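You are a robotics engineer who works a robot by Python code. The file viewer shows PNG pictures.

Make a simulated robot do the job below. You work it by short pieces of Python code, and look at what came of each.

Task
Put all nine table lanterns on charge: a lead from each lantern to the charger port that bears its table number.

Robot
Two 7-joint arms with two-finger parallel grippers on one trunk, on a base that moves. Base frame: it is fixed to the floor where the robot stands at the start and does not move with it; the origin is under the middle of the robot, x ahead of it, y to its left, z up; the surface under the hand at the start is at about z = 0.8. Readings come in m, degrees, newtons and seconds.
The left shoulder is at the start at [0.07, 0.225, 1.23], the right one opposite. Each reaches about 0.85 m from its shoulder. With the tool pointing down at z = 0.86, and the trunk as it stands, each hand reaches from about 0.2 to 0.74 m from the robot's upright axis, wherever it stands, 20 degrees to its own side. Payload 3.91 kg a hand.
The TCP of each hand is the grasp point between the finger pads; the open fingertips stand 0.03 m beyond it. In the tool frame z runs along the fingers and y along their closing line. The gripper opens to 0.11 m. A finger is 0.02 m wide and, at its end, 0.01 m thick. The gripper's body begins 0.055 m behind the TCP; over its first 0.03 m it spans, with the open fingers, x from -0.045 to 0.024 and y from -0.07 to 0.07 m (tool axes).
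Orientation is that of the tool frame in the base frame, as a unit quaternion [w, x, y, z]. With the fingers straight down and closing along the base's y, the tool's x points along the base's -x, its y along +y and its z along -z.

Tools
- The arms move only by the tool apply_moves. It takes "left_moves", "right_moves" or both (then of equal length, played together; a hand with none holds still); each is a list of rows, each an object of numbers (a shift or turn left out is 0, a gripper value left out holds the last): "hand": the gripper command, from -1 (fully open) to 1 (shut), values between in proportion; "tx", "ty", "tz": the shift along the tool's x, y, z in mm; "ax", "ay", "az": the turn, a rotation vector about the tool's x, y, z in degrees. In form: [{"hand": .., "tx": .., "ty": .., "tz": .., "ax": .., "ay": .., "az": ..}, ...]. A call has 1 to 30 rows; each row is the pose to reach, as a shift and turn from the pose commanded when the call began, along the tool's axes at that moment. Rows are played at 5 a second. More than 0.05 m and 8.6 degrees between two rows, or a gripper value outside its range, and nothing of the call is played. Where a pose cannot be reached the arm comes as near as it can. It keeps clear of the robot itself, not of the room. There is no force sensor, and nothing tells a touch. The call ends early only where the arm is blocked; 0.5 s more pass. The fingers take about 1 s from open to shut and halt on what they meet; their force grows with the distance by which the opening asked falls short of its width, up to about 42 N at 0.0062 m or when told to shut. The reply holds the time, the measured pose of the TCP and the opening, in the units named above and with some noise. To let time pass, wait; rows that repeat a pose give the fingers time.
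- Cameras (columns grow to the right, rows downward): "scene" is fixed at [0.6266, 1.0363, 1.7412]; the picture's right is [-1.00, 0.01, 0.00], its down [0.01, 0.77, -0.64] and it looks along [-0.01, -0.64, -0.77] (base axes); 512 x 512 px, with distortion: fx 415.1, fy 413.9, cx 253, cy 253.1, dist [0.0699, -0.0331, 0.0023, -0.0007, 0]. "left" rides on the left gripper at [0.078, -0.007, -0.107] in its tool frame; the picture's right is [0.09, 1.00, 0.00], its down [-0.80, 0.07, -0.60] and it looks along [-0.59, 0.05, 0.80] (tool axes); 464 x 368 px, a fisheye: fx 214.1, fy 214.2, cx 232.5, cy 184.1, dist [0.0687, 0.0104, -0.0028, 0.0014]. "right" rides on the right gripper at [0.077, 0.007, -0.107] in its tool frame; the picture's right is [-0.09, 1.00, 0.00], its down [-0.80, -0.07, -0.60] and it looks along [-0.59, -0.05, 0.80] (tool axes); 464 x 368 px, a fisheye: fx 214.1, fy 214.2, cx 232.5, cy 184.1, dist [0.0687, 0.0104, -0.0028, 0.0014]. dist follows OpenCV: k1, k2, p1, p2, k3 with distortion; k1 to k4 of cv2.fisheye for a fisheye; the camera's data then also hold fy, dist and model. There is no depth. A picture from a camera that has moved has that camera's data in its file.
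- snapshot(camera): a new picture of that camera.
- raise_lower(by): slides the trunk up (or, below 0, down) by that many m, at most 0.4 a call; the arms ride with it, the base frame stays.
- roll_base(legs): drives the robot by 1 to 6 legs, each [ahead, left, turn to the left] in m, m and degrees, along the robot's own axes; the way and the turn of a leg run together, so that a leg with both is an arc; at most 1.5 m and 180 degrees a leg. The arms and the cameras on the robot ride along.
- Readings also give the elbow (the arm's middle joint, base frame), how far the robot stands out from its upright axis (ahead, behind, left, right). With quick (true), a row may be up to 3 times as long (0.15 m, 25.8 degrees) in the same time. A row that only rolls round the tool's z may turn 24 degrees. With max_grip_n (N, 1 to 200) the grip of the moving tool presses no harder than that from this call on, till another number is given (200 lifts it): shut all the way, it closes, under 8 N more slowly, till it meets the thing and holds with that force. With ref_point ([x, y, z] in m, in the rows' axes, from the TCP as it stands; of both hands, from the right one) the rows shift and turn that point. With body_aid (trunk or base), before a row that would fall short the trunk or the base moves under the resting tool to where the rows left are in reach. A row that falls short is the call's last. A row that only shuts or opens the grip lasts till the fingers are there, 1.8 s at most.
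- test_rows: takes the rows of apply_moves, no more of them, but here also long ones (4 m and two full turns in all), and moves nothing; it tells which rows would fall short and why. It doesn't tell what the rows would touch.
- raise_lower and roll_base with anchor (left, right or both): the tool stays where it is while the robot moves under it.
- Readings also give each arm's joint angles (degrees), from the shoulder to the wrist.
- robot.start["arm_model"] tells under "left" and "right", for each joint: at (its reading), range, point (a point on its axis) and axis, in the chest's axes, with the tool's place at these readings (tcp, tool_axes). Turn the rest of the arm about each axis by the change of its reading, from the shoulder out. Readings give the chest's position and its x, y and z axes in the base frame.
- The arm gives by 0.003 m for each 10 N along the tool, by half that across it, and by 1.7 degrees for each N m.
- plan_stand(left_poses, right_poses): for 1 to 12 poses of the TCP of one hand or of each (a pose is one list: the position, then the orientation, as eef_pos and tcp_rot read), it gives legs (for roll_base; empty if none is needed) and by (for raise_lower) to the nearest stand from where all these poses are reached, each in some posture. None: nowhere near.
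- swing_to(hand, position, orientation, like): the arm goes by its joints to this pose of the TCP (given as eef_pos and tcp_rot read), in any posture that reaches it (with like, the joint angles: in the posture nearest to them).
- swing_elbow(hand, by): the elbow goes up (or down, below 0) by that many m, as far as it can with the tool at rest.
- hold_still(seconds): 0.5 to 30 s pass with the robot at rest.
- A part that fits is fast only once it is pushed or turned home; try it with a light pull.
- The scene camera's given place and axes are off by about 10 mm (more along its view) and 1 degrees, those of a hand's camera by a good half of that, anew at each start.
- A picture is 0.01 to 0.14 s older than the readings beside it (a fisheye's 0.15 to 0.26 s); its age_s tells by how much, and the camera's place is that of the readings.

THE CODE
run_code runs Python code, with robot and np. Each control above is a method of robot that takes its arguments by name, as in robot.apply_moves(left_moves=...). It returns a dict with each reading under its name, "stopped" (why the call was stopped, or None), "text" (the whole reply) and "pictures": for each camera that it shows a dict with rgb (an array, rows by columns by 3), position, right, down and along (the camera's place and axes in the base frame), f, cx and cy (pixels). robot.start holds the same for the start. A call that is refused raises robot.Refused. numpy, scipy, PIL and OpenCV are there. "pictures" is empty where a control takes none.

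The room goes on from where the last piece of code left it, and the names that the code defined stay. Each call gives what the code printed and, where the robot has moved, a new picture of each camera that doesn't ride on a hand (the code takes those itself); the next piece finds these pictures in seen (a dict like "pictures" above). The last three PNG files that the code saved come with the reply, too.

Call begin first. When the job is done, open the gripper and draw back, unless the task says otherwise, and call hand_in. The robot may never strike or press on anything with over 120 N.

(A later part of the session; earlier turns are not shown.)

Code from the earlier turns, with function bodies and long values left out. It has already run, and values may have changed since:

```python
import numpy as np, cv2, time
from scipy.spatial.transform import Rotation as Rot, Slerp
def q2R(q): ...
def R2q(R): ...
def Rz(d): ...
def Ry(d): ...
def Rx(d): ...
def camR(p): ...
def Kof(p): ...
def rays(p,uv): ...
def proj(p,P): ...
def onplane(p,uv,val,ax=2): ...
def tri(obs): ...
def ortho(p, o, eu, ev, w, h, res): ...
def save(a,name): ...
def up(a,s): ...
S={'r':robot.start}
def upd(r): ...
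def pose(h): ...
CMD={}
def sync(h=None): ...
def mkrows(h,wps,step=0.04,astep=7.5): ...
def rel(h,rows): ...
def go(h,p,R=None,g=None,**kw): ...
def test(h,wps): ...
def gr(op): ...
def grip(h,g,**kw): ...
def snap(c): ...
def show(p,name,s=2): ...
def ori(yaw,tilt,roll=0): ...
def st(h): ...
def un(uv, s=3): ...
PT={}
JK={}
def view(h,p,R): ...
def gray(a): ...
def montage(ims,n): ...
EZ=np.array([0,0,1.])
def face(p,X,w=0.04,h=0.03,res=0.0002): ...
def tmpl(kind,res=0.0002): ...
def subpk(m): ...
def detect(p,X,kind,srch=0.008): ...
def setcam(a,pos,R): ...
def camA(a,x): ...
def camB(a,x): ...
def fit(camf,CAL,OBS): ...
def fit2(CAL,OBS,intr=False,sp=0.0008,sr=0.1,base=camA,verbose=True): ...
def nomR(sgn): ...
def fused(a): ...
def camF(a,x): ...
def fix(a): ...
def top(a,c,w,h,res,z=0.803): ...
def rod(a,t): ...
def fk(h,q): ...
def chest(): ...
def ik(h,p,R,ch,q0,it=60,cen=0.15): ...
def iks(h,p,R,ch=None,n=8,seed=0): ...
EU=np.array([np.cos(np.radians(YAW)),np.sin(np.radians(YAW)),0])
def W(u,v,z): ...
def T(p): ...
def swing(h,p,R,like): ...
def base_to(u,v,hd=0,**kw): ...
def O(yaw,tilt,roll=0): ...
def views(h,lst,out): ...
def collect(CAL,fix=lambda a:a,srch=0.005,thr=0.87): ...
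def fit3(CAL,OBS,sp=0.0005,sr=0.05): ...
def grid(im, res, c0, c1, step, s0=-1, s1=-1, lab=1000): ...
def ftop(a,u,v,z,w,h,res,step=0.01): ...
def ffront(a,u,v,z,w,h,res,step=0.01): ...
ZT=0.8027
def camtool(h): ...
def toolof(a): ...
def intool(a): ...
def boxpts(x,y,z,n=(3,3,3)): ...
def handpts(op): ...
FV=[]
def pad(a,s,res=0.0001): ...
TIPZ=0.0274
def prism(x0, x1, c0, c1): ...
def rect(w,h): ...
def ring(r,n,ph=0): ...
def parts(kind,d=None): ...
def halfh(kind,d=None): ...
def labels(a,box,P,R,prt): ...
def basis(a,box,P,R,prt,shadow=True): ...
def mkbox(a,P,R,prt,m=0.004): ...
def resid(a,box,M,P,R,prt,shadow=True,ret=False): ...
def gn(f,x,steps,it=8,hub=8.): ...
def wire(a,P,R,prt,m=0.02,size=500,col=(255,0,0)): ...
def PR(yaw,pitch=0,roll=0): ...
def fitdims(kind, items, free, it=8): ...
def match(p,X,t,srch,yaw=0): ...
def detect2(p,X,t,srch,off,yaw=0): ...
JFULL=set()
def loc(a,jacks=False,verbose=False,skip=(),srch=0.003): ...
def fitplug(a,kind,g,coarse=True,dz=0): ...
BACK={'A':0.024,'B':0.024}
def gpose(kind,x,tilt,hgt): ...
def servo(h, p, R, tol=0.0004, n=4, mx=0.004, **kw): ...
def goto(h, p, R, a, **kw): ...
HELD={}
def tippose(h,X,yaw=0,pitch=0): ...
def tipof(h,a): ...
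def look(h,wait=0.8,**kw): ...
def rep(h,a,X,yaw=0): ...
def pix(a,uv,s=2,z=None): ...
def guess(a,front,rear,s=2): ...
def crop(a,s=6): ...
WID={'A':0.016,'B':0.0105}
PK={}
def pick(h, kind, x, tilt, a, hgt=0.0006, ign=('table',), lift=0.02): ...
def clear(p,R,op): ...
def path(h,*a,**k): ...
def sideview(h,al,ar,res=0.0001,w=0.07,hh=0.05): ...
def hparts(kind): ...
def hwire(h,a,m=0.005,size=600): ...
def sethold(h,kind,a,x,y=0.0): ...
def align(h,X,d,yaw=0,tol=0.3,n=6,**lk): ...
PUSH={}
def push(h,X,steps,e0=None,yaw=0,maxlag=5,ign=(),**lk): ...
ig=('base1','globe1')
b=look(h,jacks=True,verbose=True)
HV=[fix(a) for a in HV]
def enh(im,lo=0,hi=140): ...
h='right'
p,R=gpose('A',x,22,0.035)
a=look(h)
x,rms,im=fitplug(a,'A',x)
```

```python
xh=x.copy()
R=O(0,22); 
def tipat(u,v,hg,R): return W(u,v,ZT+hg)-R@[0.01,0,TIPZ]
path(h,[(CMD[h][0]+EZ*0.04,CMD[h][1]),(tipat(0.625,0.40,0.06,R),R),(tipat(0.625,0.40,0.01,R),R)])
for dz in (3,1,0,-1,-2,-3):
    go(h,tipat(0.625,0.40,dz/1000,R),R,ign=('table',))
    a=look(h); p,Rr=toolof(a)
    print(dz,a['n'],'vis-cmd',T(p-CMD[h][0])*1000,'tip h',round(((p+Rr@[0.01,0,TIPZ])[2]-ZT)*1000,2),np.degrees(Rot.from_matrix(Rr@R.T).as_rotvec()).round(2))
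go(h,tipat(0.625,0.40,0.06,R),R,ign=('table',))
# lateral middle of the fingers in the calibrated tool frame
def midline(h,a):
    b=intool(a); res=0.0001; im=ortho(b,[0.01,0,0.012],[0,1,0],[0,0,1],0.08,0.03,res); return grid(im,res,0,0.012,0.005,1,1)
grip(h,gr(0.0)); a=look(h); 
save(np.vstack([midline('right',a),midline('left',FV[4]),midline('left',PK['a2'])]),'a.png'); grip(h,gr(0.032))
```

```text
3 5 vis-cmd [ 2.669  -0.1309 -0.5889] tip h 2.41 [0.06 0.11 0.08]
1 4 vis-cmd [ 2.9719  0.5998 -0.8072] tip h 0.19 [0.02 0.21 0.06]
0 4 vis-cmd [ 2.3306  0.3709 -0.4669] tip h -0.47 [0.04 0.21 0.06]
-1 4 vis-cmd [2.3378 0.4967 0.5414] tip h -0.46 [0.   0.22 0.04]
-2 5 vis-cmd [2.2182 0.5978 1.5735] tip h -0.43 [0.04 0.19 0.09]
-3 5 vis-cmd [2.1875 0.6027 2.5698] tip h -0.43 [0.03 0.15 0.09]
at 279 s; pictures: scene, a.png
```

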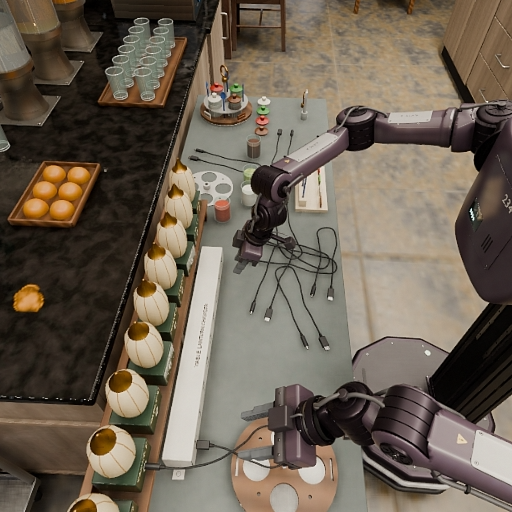

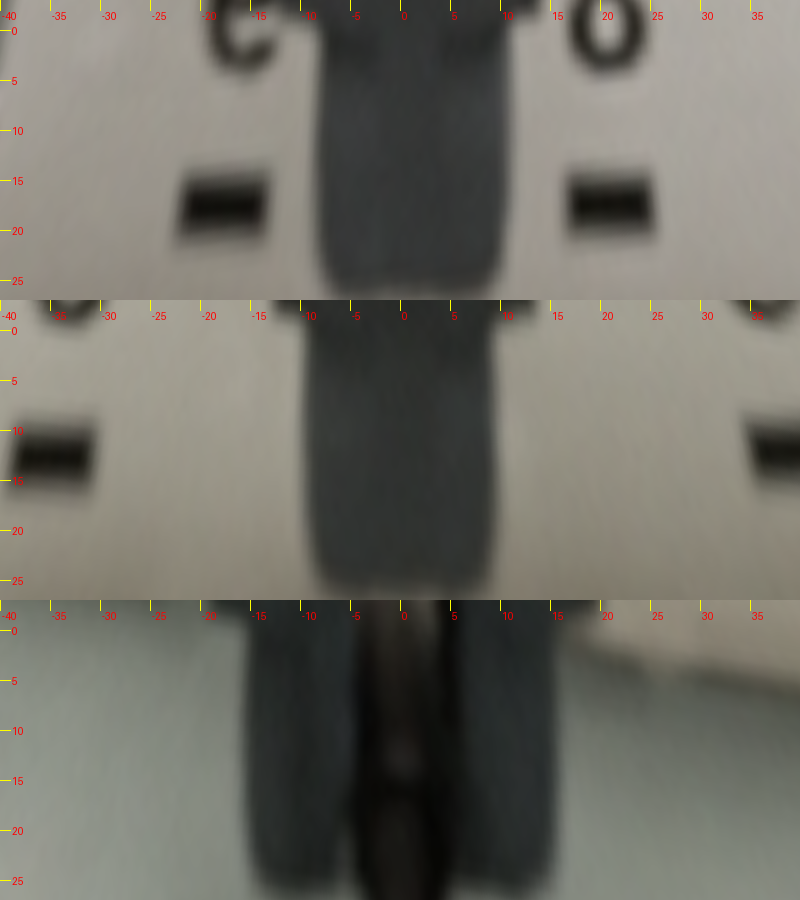

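```python
Y0={'left':0.00035,'right':0.00135}; TH0={'left':-0.0002,'right':-0.00045}; HEFF={'A':0.0034,'B':0.0050}
def gpose(kind,x,tilt,hgt,hh=None):
    R=O(x[2],tilt); d=PR(x[2])[:,0]
    return W(x[0],x[1],ZT+hgt)-d*BACK[kind]-R@[0.01,Y0[hh or h],TIPZ],R
def sethold(h,kind,a,x):
    pv,Rv=toolof(a); P=Rv.T@(W(x[0],x[1],ZT+HEFF[kind])-pv); P[1]=Y0[h]
    ey=np.array([0,1.,0]); ex=np.cross(ey,Rv.T@EZ); ex/=np.linalg.norm(ex); Rp=np.stack([ex,ey,np.cross(ex,ey)],1)
    HELD[h]=dict(kind=kind,P=P,R=Rp); print('held',P*1000,'tilt',np.degrees(np.arcsin(ex[2])))
def tiph(a): pv,Rv=toolof(a); return (pv+Rv@[0.01,0,TIPZ])[2]-ZT
def pick(h,kind,x,tilt,a,ign=('table',),lift=0.015):
    goto(h,*gpose(kind,x,tilt,0.004,h),a,mg=0.001,ign=ign); b=look(h)
    x1,rms,im=fitplug(b,kind,x,False); print('x',x,'x1',x1,rms)
    if np.linalg.norm(x1[:2]-x[:2])>0.004: raise RuntimeError('plug fit jumps')
    x1=(x1+x)/2
    goto(h,*gpose(kind,x1,tilt,-0.0015,h),b,mg=0.001,ign=ign); a0=look(h)
    th=tiph(a0); print('tip height',round(th*1000,2),'n',a0['n'])
    if th>TH0[h]+0.0009:
        go(h,CMD[h][0]-EZ*0.001,mg=0.001,ign=ign); a0=look(h); th=tiph(a0); print('tip height',round(th*1000,2))
    if th>0.002: raise RuntimeError('fingers not down')
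    a0['position']=a0['position']+EZ*(TH0[h]-th)
    x0,rms,im0=fitplug(a0,kind,x1,False); print('x0',x0,rms)
    grip(h,gr(WID[kind]+0.003)); grip(h,1); a1=look(h); print('op',a1['op'])
    x0[:2]=(x0[:2]+x1[:2])/2+PR(x0[2])[:2,0]*0
    sethold(h,kind,a0,x0)
    go(h,CMD[h][0]+EZ*lift,mg=0.001,ign=ign); a2=look(h); print('op',a2['op'])
    PK.update(a0=a0,a1=a1,a2=a2,x0=x0,b=b,x1=x1)
    save(np.hstack([hwire(h,q,0.005,600) for q in (a0,a1,a2)]),'a.png')
def hover(h,kind,x,tilt,op,hg=0.035,via=(),**kw):
    grip(h,gr(op)); p,R=gpose(kind,x,tilt,hg,h)
    path(h,list(via)+[(p+EZ*0.03,R),(p,R)],**kw); st(h)
    a=look(h); x,rms,im=fitplug(a,kind,x); print(x,rms); save(np.hstack([cv2.resize(im,(736,736)),up(a['rgb'][::-1,::-1],2)]),'b.png'); return a,x
a,x=hover(h,'A',xh,22,0.032)
pick(h,'A',x,22,a)
```

```text
right [0.4078 0.3974 0.8675] err mm [2.4 1.9 0.6] deg [-0.03  0.23 -0.05] op 0.0315 q [68.4, 49.1, -89.2, 118.3, -60.9, -12.8, 68.9] t 282.4
[ 0.3778  0.448  83.6288] 7.260862355412697
x [ 0.3778  0.448  83.6288] x1 [ 0.3788  0.4475 82.4196] 6.326870678860994
tip height -0.43 n 3
x0 [ 0.378   0.4473 83.0056] 6.834224306734891
op 0.0159
held [-14.1596   1.35    33.0006] tilt 21.982444125902678
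op 0.0159
at 290 s; pictures: scene, b.png, a.png
```

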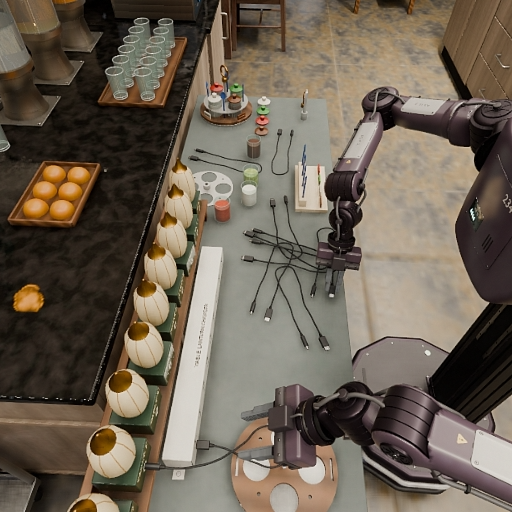

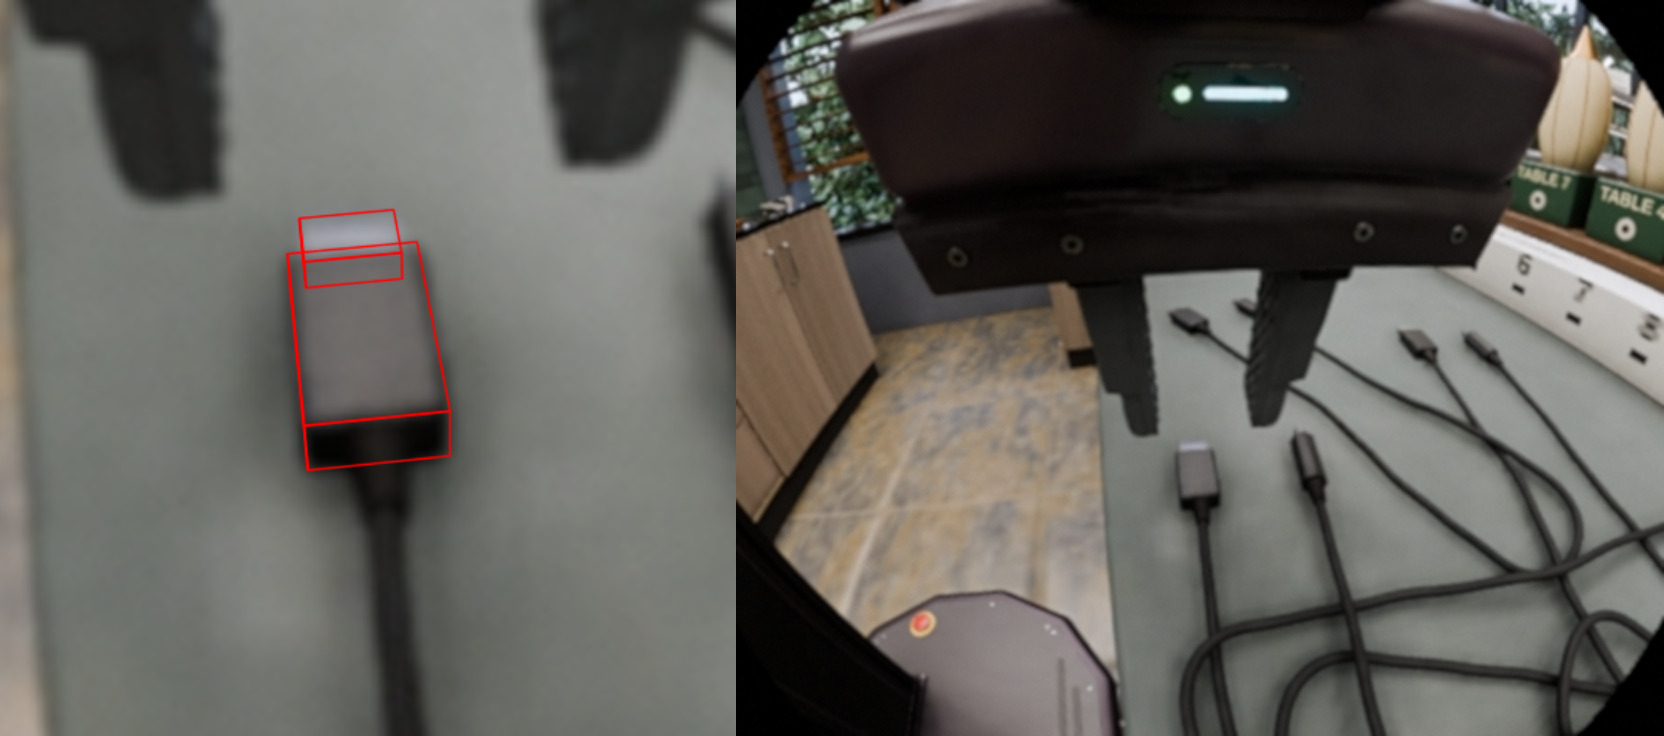

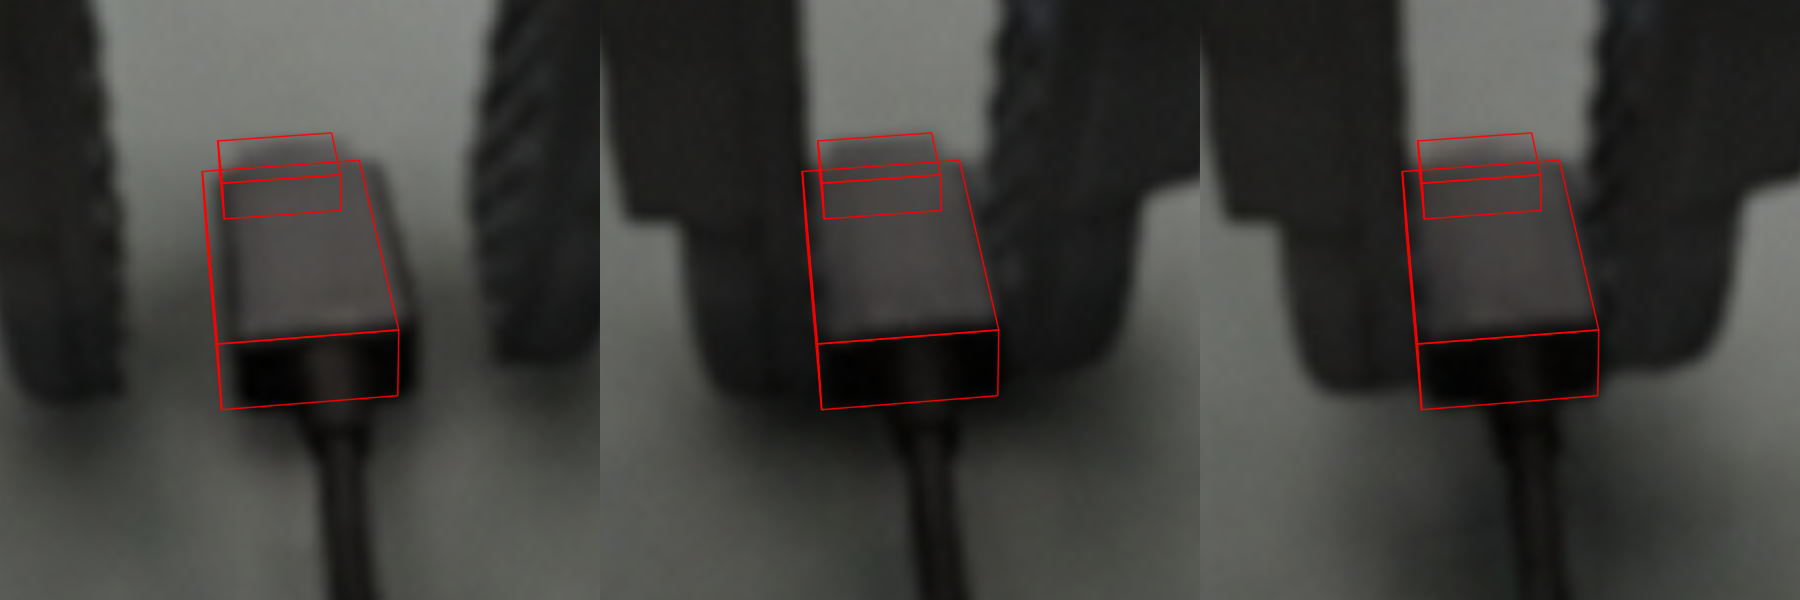

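```python
HELD[h]['P'][1]=0.001; Y0['right']=0.0011
grip('left',-1)
path('left',[(W(0.50,0.72,0.97),O(-85,30))])
def scn(box=(130,150,390,470),s=3):
    p=snap('scene'); return up(p['rgb'][box[1]:box[3],box[0]:box[2]],s)
def obs(c): return up(snap(c)['rgb'][::-1,::-1],2)
def mon(c='left',name='a.png'):
    upd(robot.hold_still(seconds=0.5)); s=scn(); o=obs(c); o=cv2.resize(o,(int(928*960/736),960),interpolation=cv2.INTER_CUBIC); save(np.hstack([s,o]),name)
path(h,[tippose(h,W(0.345,0.42,0.90),75,10)],step=0.012); mon()
path(h,[tippose(h,W(0.345,0.37,1.0),65,25)],step=0.012); mon(name='b.png')
```

```text
Traceback (most recent call last):
  File "code43", line 11, in <module>
    path(h,[tippose(h,W(0.345,0.37,1.0),65,25)],step=0.012); mon(name='b.png')
    ~~~~^^^^^^^^^^^^^^^^^^^^^^^^^^^^^^^^^^^^^^^^^^^^^^^^^^^
  File "code34", line 10, in path
    def path(h,*a,**k): CUR['h']=h; return _path0(h,*a,**k)
                                           ~~~~~~^^^^^^^^^^
RuntimeError: right hand would fall short: row 9 (row 9: joint 4, 5 at its end (1 is at the shoulder); short by 0.004 m and 1.0 degrees; the last pose is in reach with the trunk moved by 0.05 m; with body_aid the robot looks for a place from which the rows are in reach)
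at 297 s; pictures: scene, a.png
```

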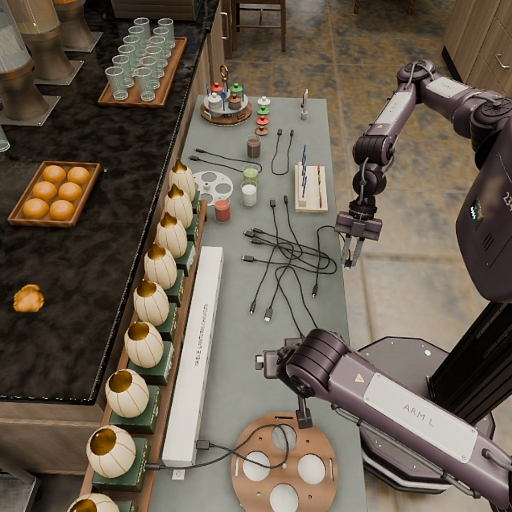

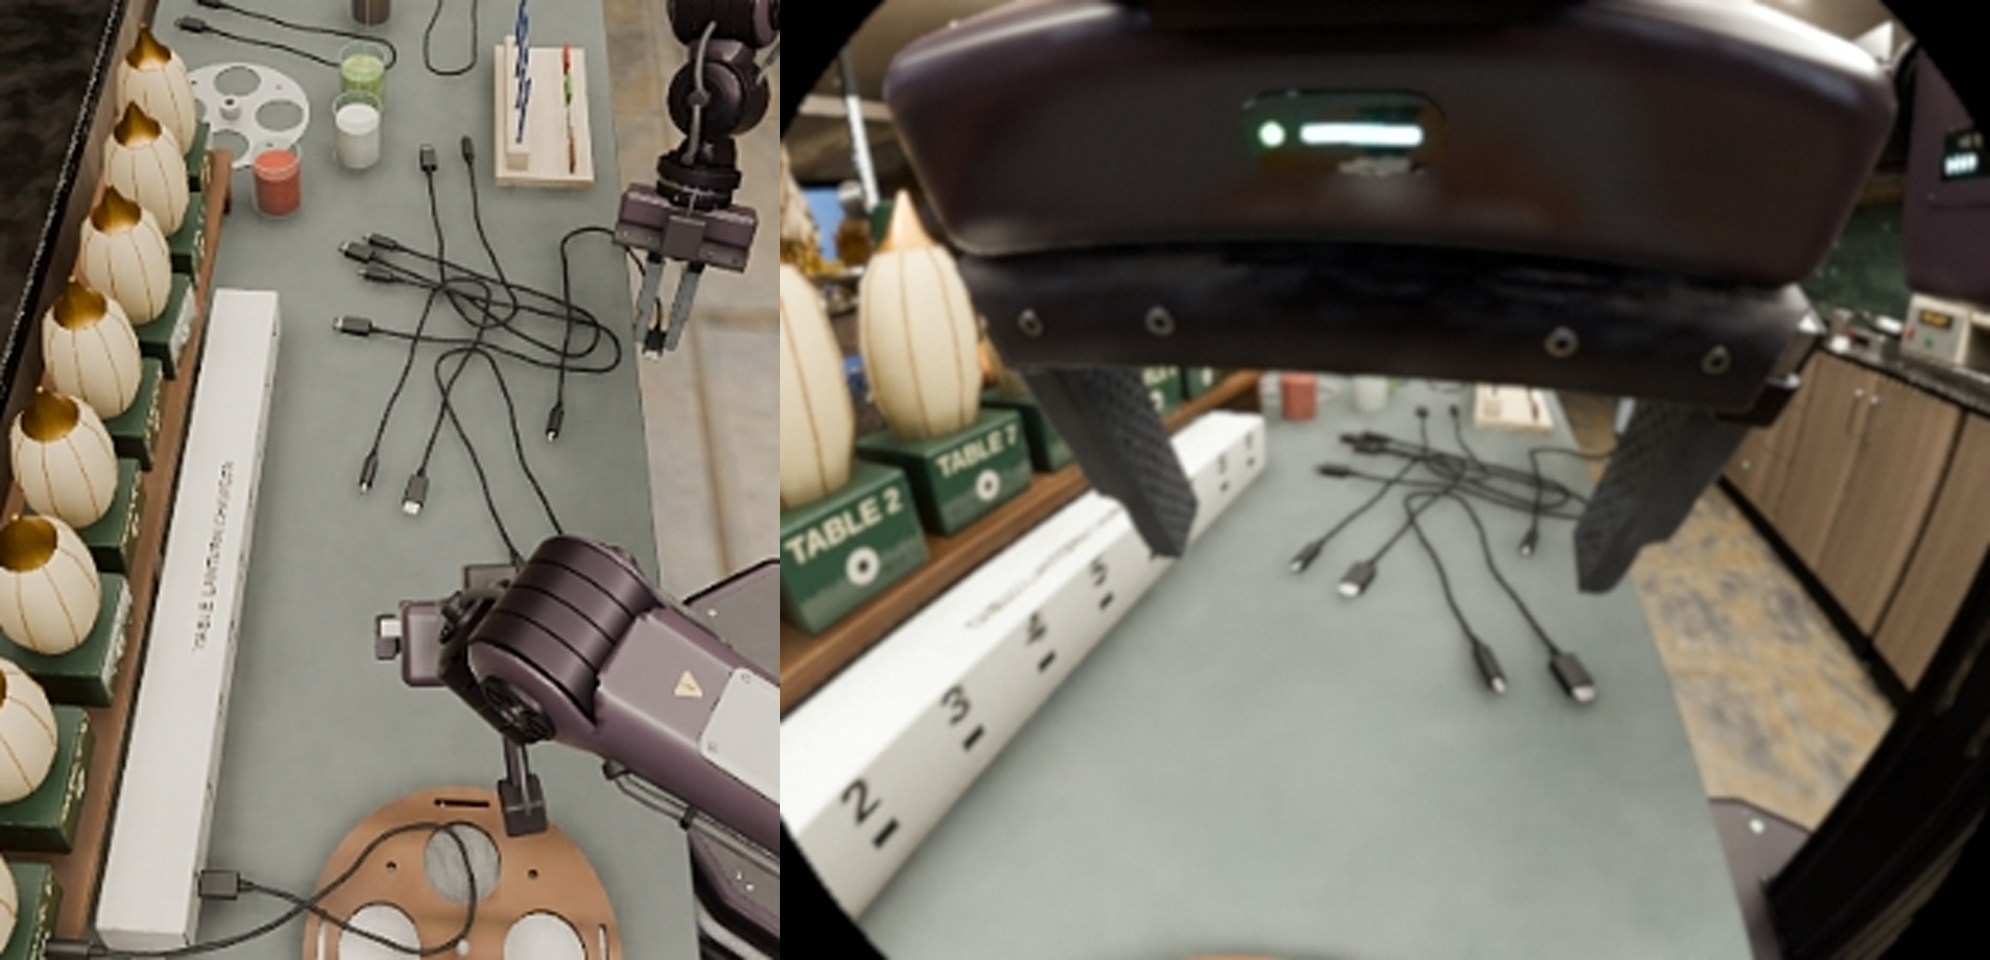

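```python
def trunk(by,**kw):
    z0=S['r']['chest position'][2]; r=upd(robot.raise_lower(by=float(by),**kw)); dz=r['chest position'][2]-z0
    for k in CMD:
        if kw.get('anchor') in (k,'both'): continue
        CMD[k]=(CMD[k][0]+EZ*dz,CMD[k][1])
    print('chest z',r['chest position'][2],r['trunk travel left (down, up)'])
path('left',[(W(0.52,0.85,0.99),O(-60,35))])
path(h,[tippose(h,W(0.43,0.42,0.96),60,20)],step=0.015)
trunk(0.2); mon()
path(h,[tippose(h,W(0.50,0.45,1.27),45,40),tippose(h,W(0.54,0.47,1.40),40,50)],step=0.02); st(h); mon(name='b.png')
```

```text
chest z 1.4296 [-0.925, 0.015]
right [0.5437 0.4104 1.3942] err mm [4.4 4.5 3.6] deg [-0.24  0.05  0.04] op 0.0159 q [81.4, 62.1, -66.9, 131.7, -37.7, -23.8, 106.5] t 307.0
at 308 s; pictures: scene, a.png, b.png
```

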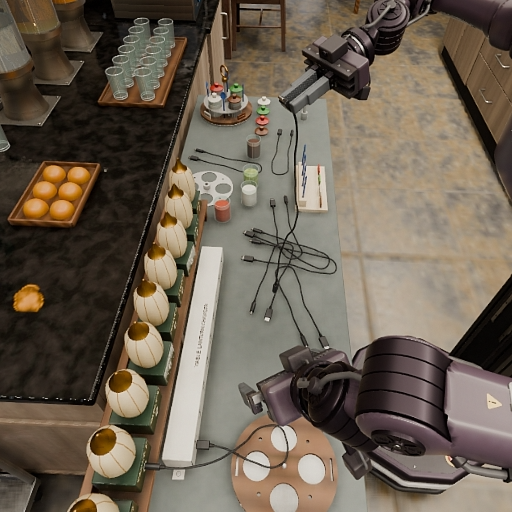

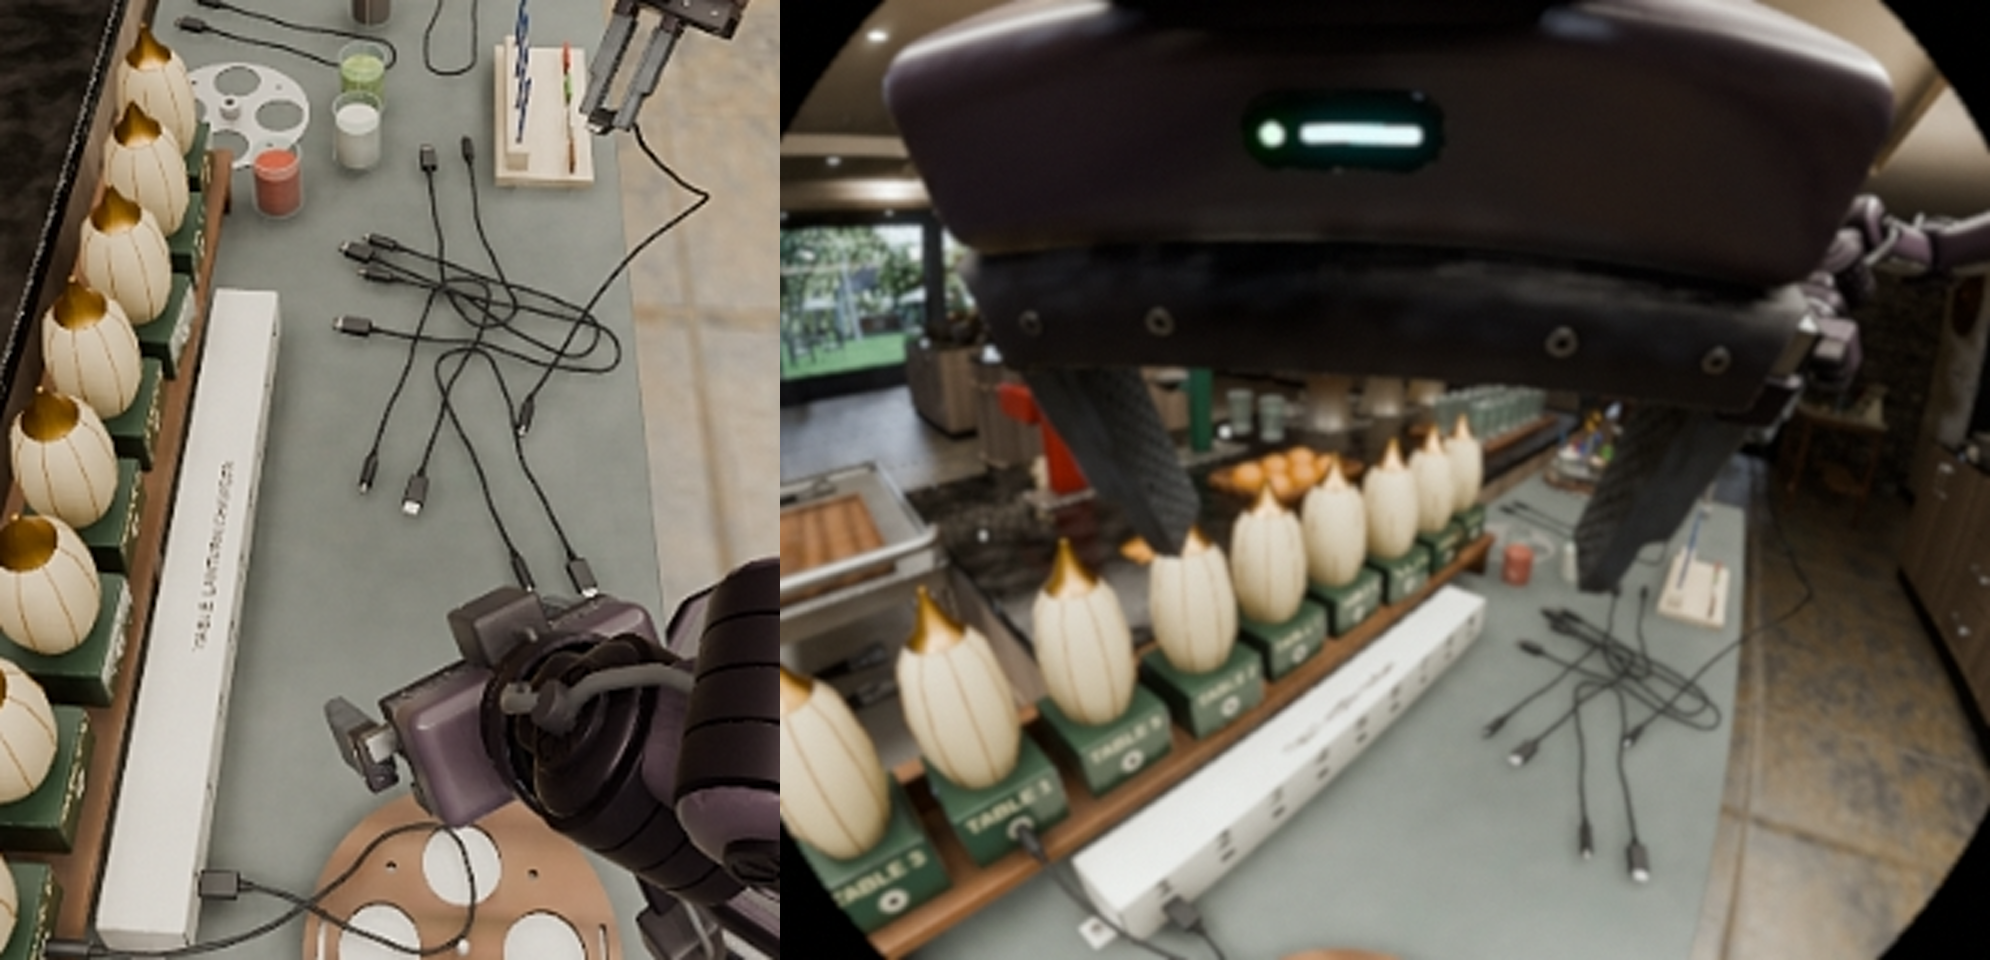

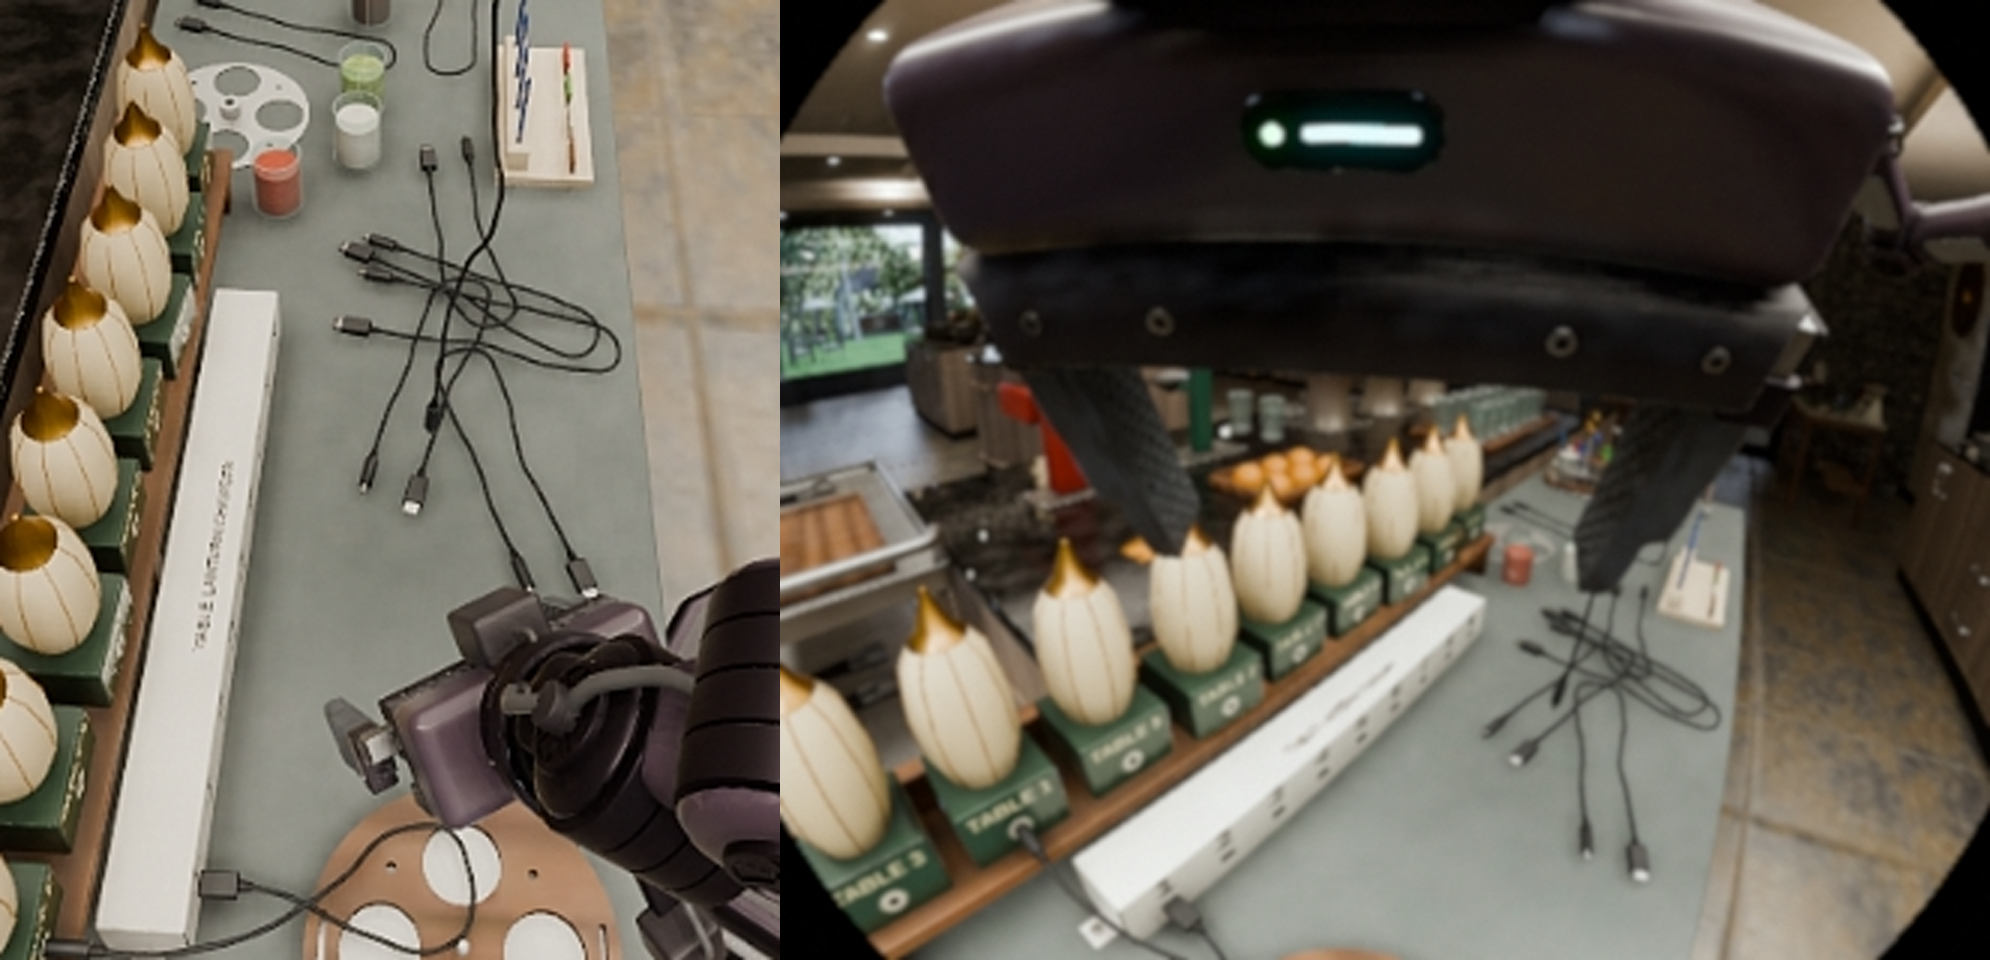

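```python
ps=snap('scene'); pl=fix(snap('left'))
X,e=tri([(ps,(274.3,292.7)),(pl,un(((1558-780)/1.304,703/1.304),2))]); print(T(X),e)
go(h,CMD[h][0]+EZ*0.02)
base_to(0,0.76); upd(robot.hold_still(seconds=2)); st(h); st('left')
path('left',[(W(0.52,1.0,1.10),O(-75,25))]); mon()
```

```text
[0.5316 0.4659 0.8478] [array([-0.3 ,  0.21]), array([-0.32,  0.09])]
base [-0.0037  0.7602] -0.05
right [0.5612 0.6706 1.4136] err mm [7.  3.9 3. ] deg [-0.09  0.09  0.01] op 0.0159 q [83.8, 61.7, -64.8, 131.1, -41.4, -21.8, 109.6] t 317.0
left [0.5967 1.0713 1.1903] err mm [ 3.1 -0.7  2.5] deg [-0.21 -0.03 -0.08] op 0.1097 q [78.5, 78.1, -78.8, 94.3, -63.6, 21.5, 50.4] t 317.0
at 320 s; pictures: scene, a.png
```

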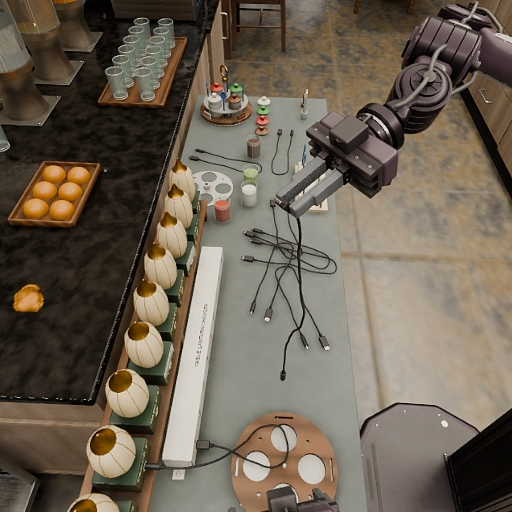

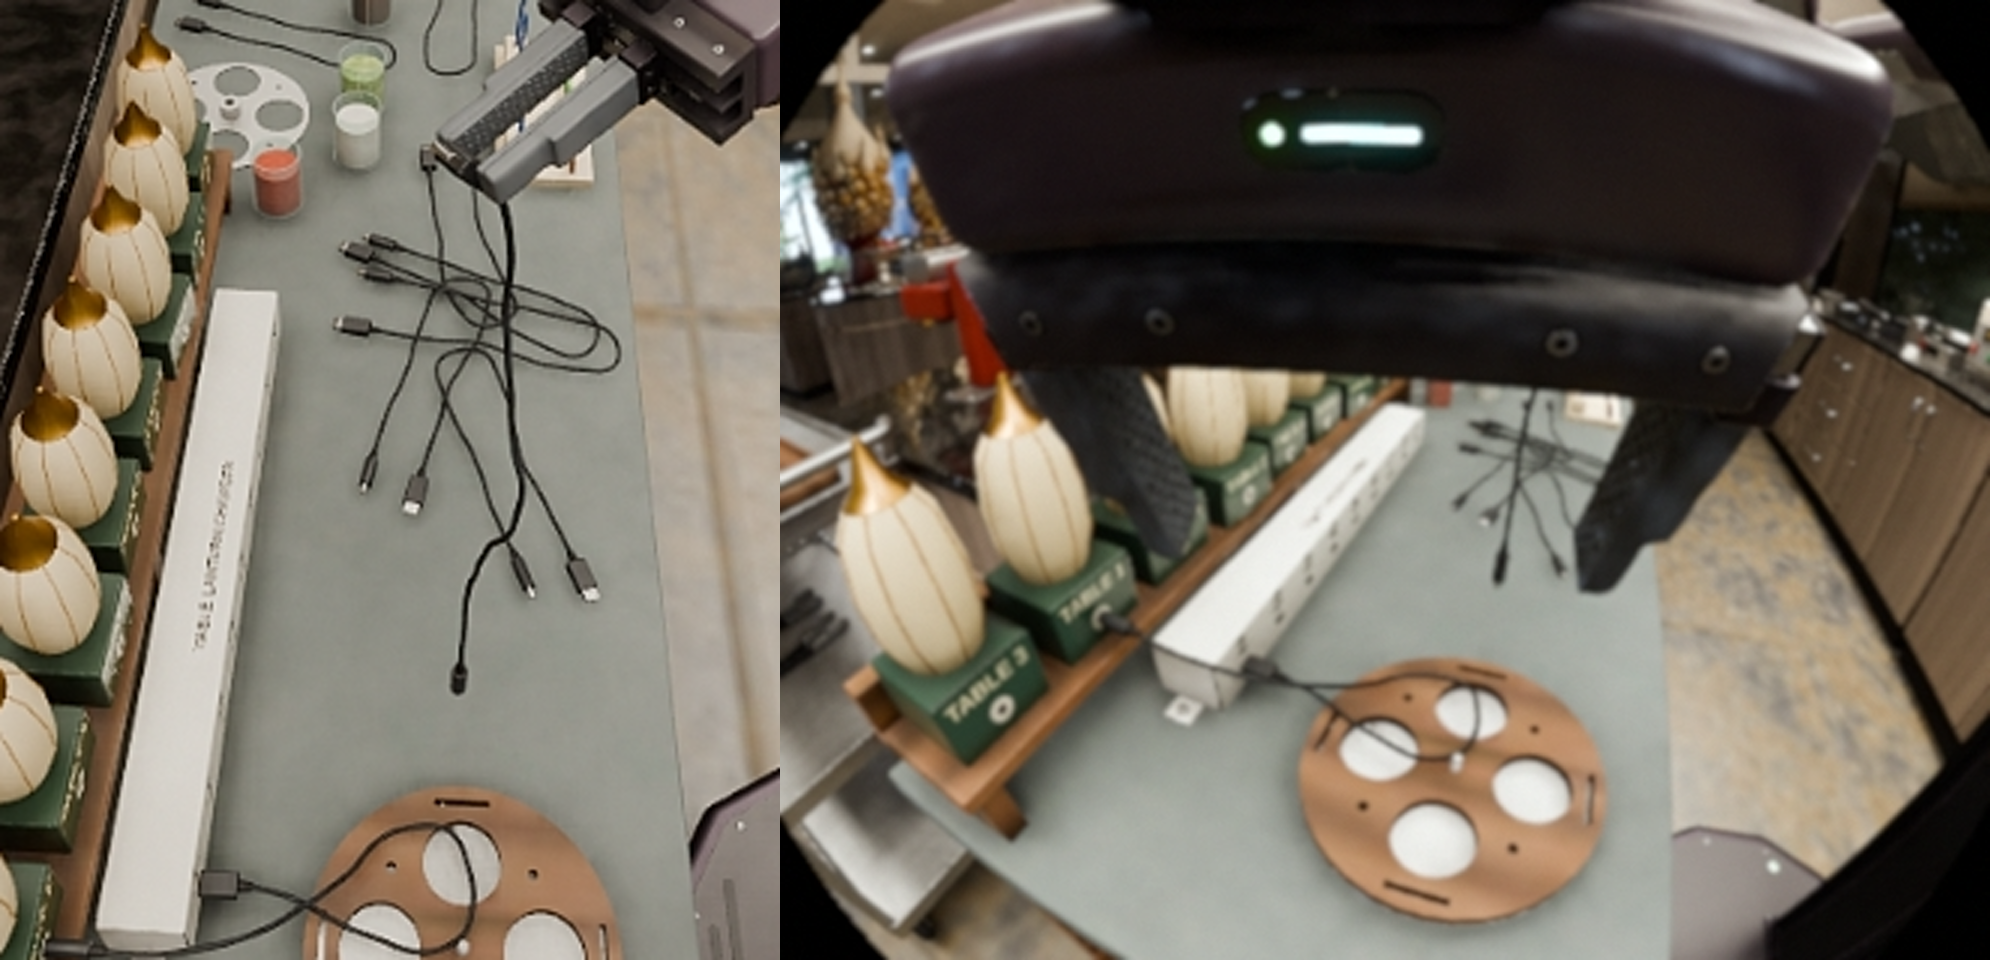

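```python
path('left',[(W(0.52,1.02,1.2),O(-75,30))])
path(h,[tippose(h,W(0.62,0.66,1.40),15,50)],step=0.012); upd(robot.hold_still(seconds=1.5))
path(h,[tippose(h,W(0.62,0.66,1.362),15,50),tippose(h,W(0.55,0.66,1.33),15,48),tippose(h,W(0.51,0.665,1.26),15,40),tippose(h,W(0.48,0.68,1.17),15,30)],step=0.012); mon()
trunk(-0.1); 
path(h,[tippose(h,W(0.50,0.71,1.0),5,15)],step=0.012); mon(name='b.png'); st(h)
```

```text
chest z 1.3215 [-0.817, 0.123]
Traceback (most recent call last):
  File "code46", line 6, in <module>
    path(h,[tippose(h,W(0.50,0.71,1.0),5,15)],step=0.012); mon(name='b.png'); st(h)
    ~~~~^^^^^^^^^^^^^^^^^^^^^^^^^^^^^^^^^^^^^^^^^^^^^^^^^
  File "code34", line 10, in path
    def path(h,*a,**k): CUR['h']=h; return _path0(h,*a,**k)
                                           ~~~~~~^^^^^^^^^^
RuntimeError: short [6.0212 3.7658 3.827 ]
at 339 s; pictures: scene, a.png
```

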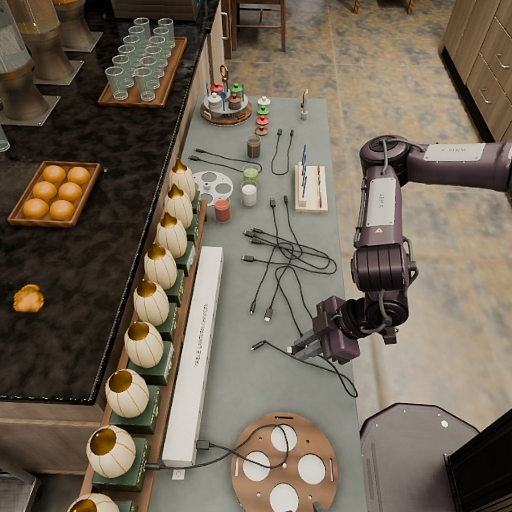

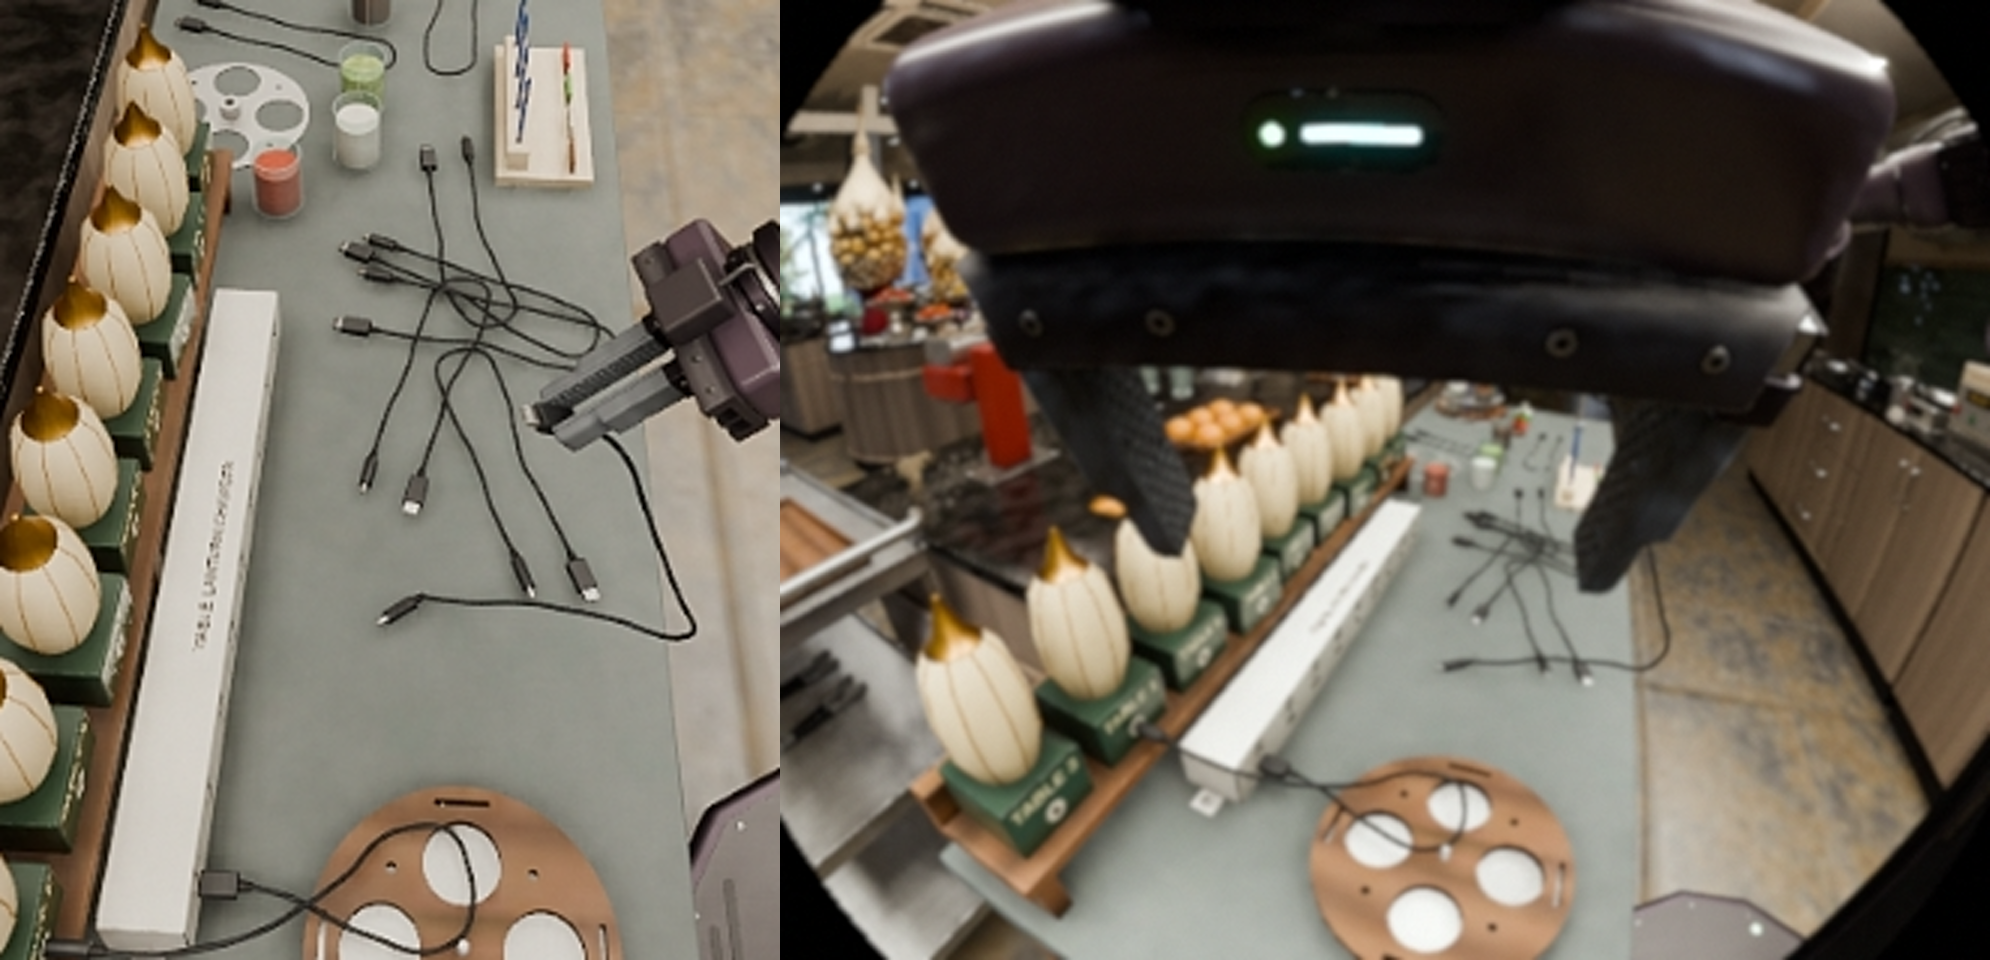

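```python
_bt=base_to; _tk=trunk
def base_to(*a,**k): r=_bt(*a,**k); upd(robot.hold_still(seconds=0.8)); sync(); return r
def trunk(*a,**k): _tk(*a,**k); upd(robot.hold_still(seconds=0.8)); sync()
def chestz(z,**k): trunk(z-S['r']['chest position'][2],**k)
upd(robot.hold_still(seconds=0.5)); sync()
chestz(1.23)
path('left',[(W(0.54,1.08,1.03),O(-20,45))])
path(h,[tippose(h,W(0.60,0.7276,0.87)),tippose(h,PT[3]-EU*0.02)],step=0.02); st(h)
a=look(h,verbose=True); rep(h,a,PT[3]); save(np.hstack([hwire(h,a,0.01,736),up(a['rgb'][::-1,::-1],2)]),'b.png')
def insert(h,X,ign,yaw=0,home=6.0,**lk):
    a,e=align(h,X,0.004,yaw,**lk)
    a,e=push(h,X,[3,2.5,2.5,2.5],e,yaw,4.5,ign,**lk)
    for i in range(14):
        if PUSH['lag']>(4.5 if e[0]<home-2 else 6.2): break
        a,e=push(h,X,[1.6],None,yaw,7,ign,**lk)
    dmax=e[0]
    a,e=push(h,X,[-(PUSH['lag']-0.3)],None,yaw,9,ign,**lk)
    if dmax<home: print('NOT HOME',dmax); return False
    a,e=push(h,X,[-1.6],None,yaw,9,ign,**lk); pull=dmax-e[0]
    a,e=push(h,X,[1.8],None,yaw,9,ign,**lk)
    print('home depth',round(dmax,2),'gave on pull',round(pull,2),'now',e.round(2)); return True
ok=insert(h,PT[3],('charger',))
```

```text
chest z 1.2332 [-0.725, 0.215]
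right [0.6815 0.6817 0.8458] err mm [-0.8  1.6 -2.2] deg [-0.03  0.31  0.07] op 0.0159 q [72.3, 10.4, -85.8, 58.1, -63.7, -30.0, 128.9] t 348.1
loc ['d1', 'p2', 'd2', 'p4', 'p5', 'd5', 'p6', 'd6'] [ 0.27  0.28 -0.09] res 0.13
tip rel [-19.86   2.08  -1.83] rot [0.05 0.32 0.14] op 0.0159 ['d1', 'p2', 'd2', 'p4', 'p5', 'd5', 'p6', 'd6']
tip rel [-19.77   2.02  -1.82] rot [0.05 0.32 0.14] op 0.0159 ['d1', 'p2', 'd2', 'p4', 'p5', 'd5', 'p6', 'd6']
tip rel [-4.47  0.24  0.61] rot [0.04 0.22 0.1 ] op 0.0159 ['d1', 'p2', 'd2', 'p4', 'd4', 'p5', 'd5', 'p6', 'd6']
tip rel [-4.05 -0.79 -0.42] rot [0.05 0.31 0.11] op 0.0159 ['d1', 'p2', 'd2', 'p4', 'd4', 'p5', 'd5', 'p6', 'd6']
tip rel [-3.69  0.21  0.56] rot [0.03 0.36 0.12] op 0.0159 ['d1', 'p2', 'd2', 'p4', 'd4', 'p5', 'd5', 'p6', 'd6']
tip rel [-4.33 -0.08  0.5 ] rot [0.06 0.26 0.16] op 0.0159 ['d1', 'p2', 'd2', 'p4', 'd4', 'p5', 'd5', 'p6', 'd6']
tip rel [-4.28 -0.36  0.13] rot [0.06 0.26 0.17] op 0.0159 ['d1', 'p2', 'd2', 'p4', 'd4', 'p5', 'd5', 'p6', 'd6']
tip rel [-1.19 -0.16  0.37] rot [0.06 0.28 0.17] op 0.0159 ['d1', 'p2', 'd2', 'p4', 'd4', 'p5', 'd5', 'p6', 'd6']
   lag -0.09
tip rel [ 0.17 -0.2   0.39] rot [0.05 0.47 0.13] op 0.0159 ['d1', 'p2', 'd2', 'p4', 'd4', 'p5', 'd5', 'p6', 'd6']
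   lag 1.05
tip rel [1.48 0.12 0.36] rot [0.03 0.62 0.22] op 0.0159 ['d1', 'p2', 'd2', 'p4', 'd4', 'p5', 'd5', 'p6', 'd6']
   lag 2.24
tip rel [2.58 0.08 0.39] rot [0.08 0.83 0.38] op 0.0159 ['d1', 'p2', 'd2', 'p4', 'd4', 'p5', 'd5', 'p6', 'd6']
   lag 3.63
tip rel [3.41 0.16 0.36] rot [0.02 1.01 0.32] op 0.0159 ['d1', 'p2', 'd2', 'p4', 'd4', 'p5', 'd5', 'p6', 'd6']
   lag 4.41
tip rel [6.99 0.15 0.39] rot [0.11 0.62 0.26] op 0.0159 ['d1', 'p2', 'd2', 'p4', 'd4', 'p5', 'd5', 'p6', 'd6']
   lag 2.43
tip rel [7.28 0.15 0.35] rot [0.07 0.85 0.28] op 0.0159 ['d1', 'p2', 'd2', 'p4', 'd4', 'p5', 'd5', 'p6', 'd6']
   lag 3.74
tip rel [7.32 0.15 0.32] rot [0.03 0.91 0.27] op 0.0159 ['d1', 'p2', 'd2', 'p4', 'd4', 'p5', 'd5', 'p6', 'd6']
   lag 5.3
tip rel [7.29 0.14 0.32] rot [-0.04  1.23  0.28] op 0.0159 ['d1', 'p2', 'd2', 'p4', 'd4', 'p5', 'd5', 'd6']
   lag 6.93
tip rel [7.37 0.17 0.38] rot [0.14 0.29 0.14] op 0.0159 ['d1', 'p2', 'd2', 'p4', 'd4', 'p5', 'd5', 'p6', 'd6']
   lag 0.22
tip rel [7.34 0.16 0.37] rot [0.21 0.13 0.18] op 0.0159 ['d1', 'p2', 'd2', 'p4', 'd4', 'p5', 'd5', 'p6', 'd6']
   lag -1.35
tip rel [7.29 0.13 0.35] rot [0.21 0.46 0.25] op 0.0159 ['d1', 'p2', 'd2', 'p4', 'd4', 'p5', 'd5', 'p6', 'd6']
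   lag 0.5
home depth 7.29 gave on pull -0.05 now [7.29 0.13 0.35]
at 373 s; pictures: scene, b.png, a.png
```

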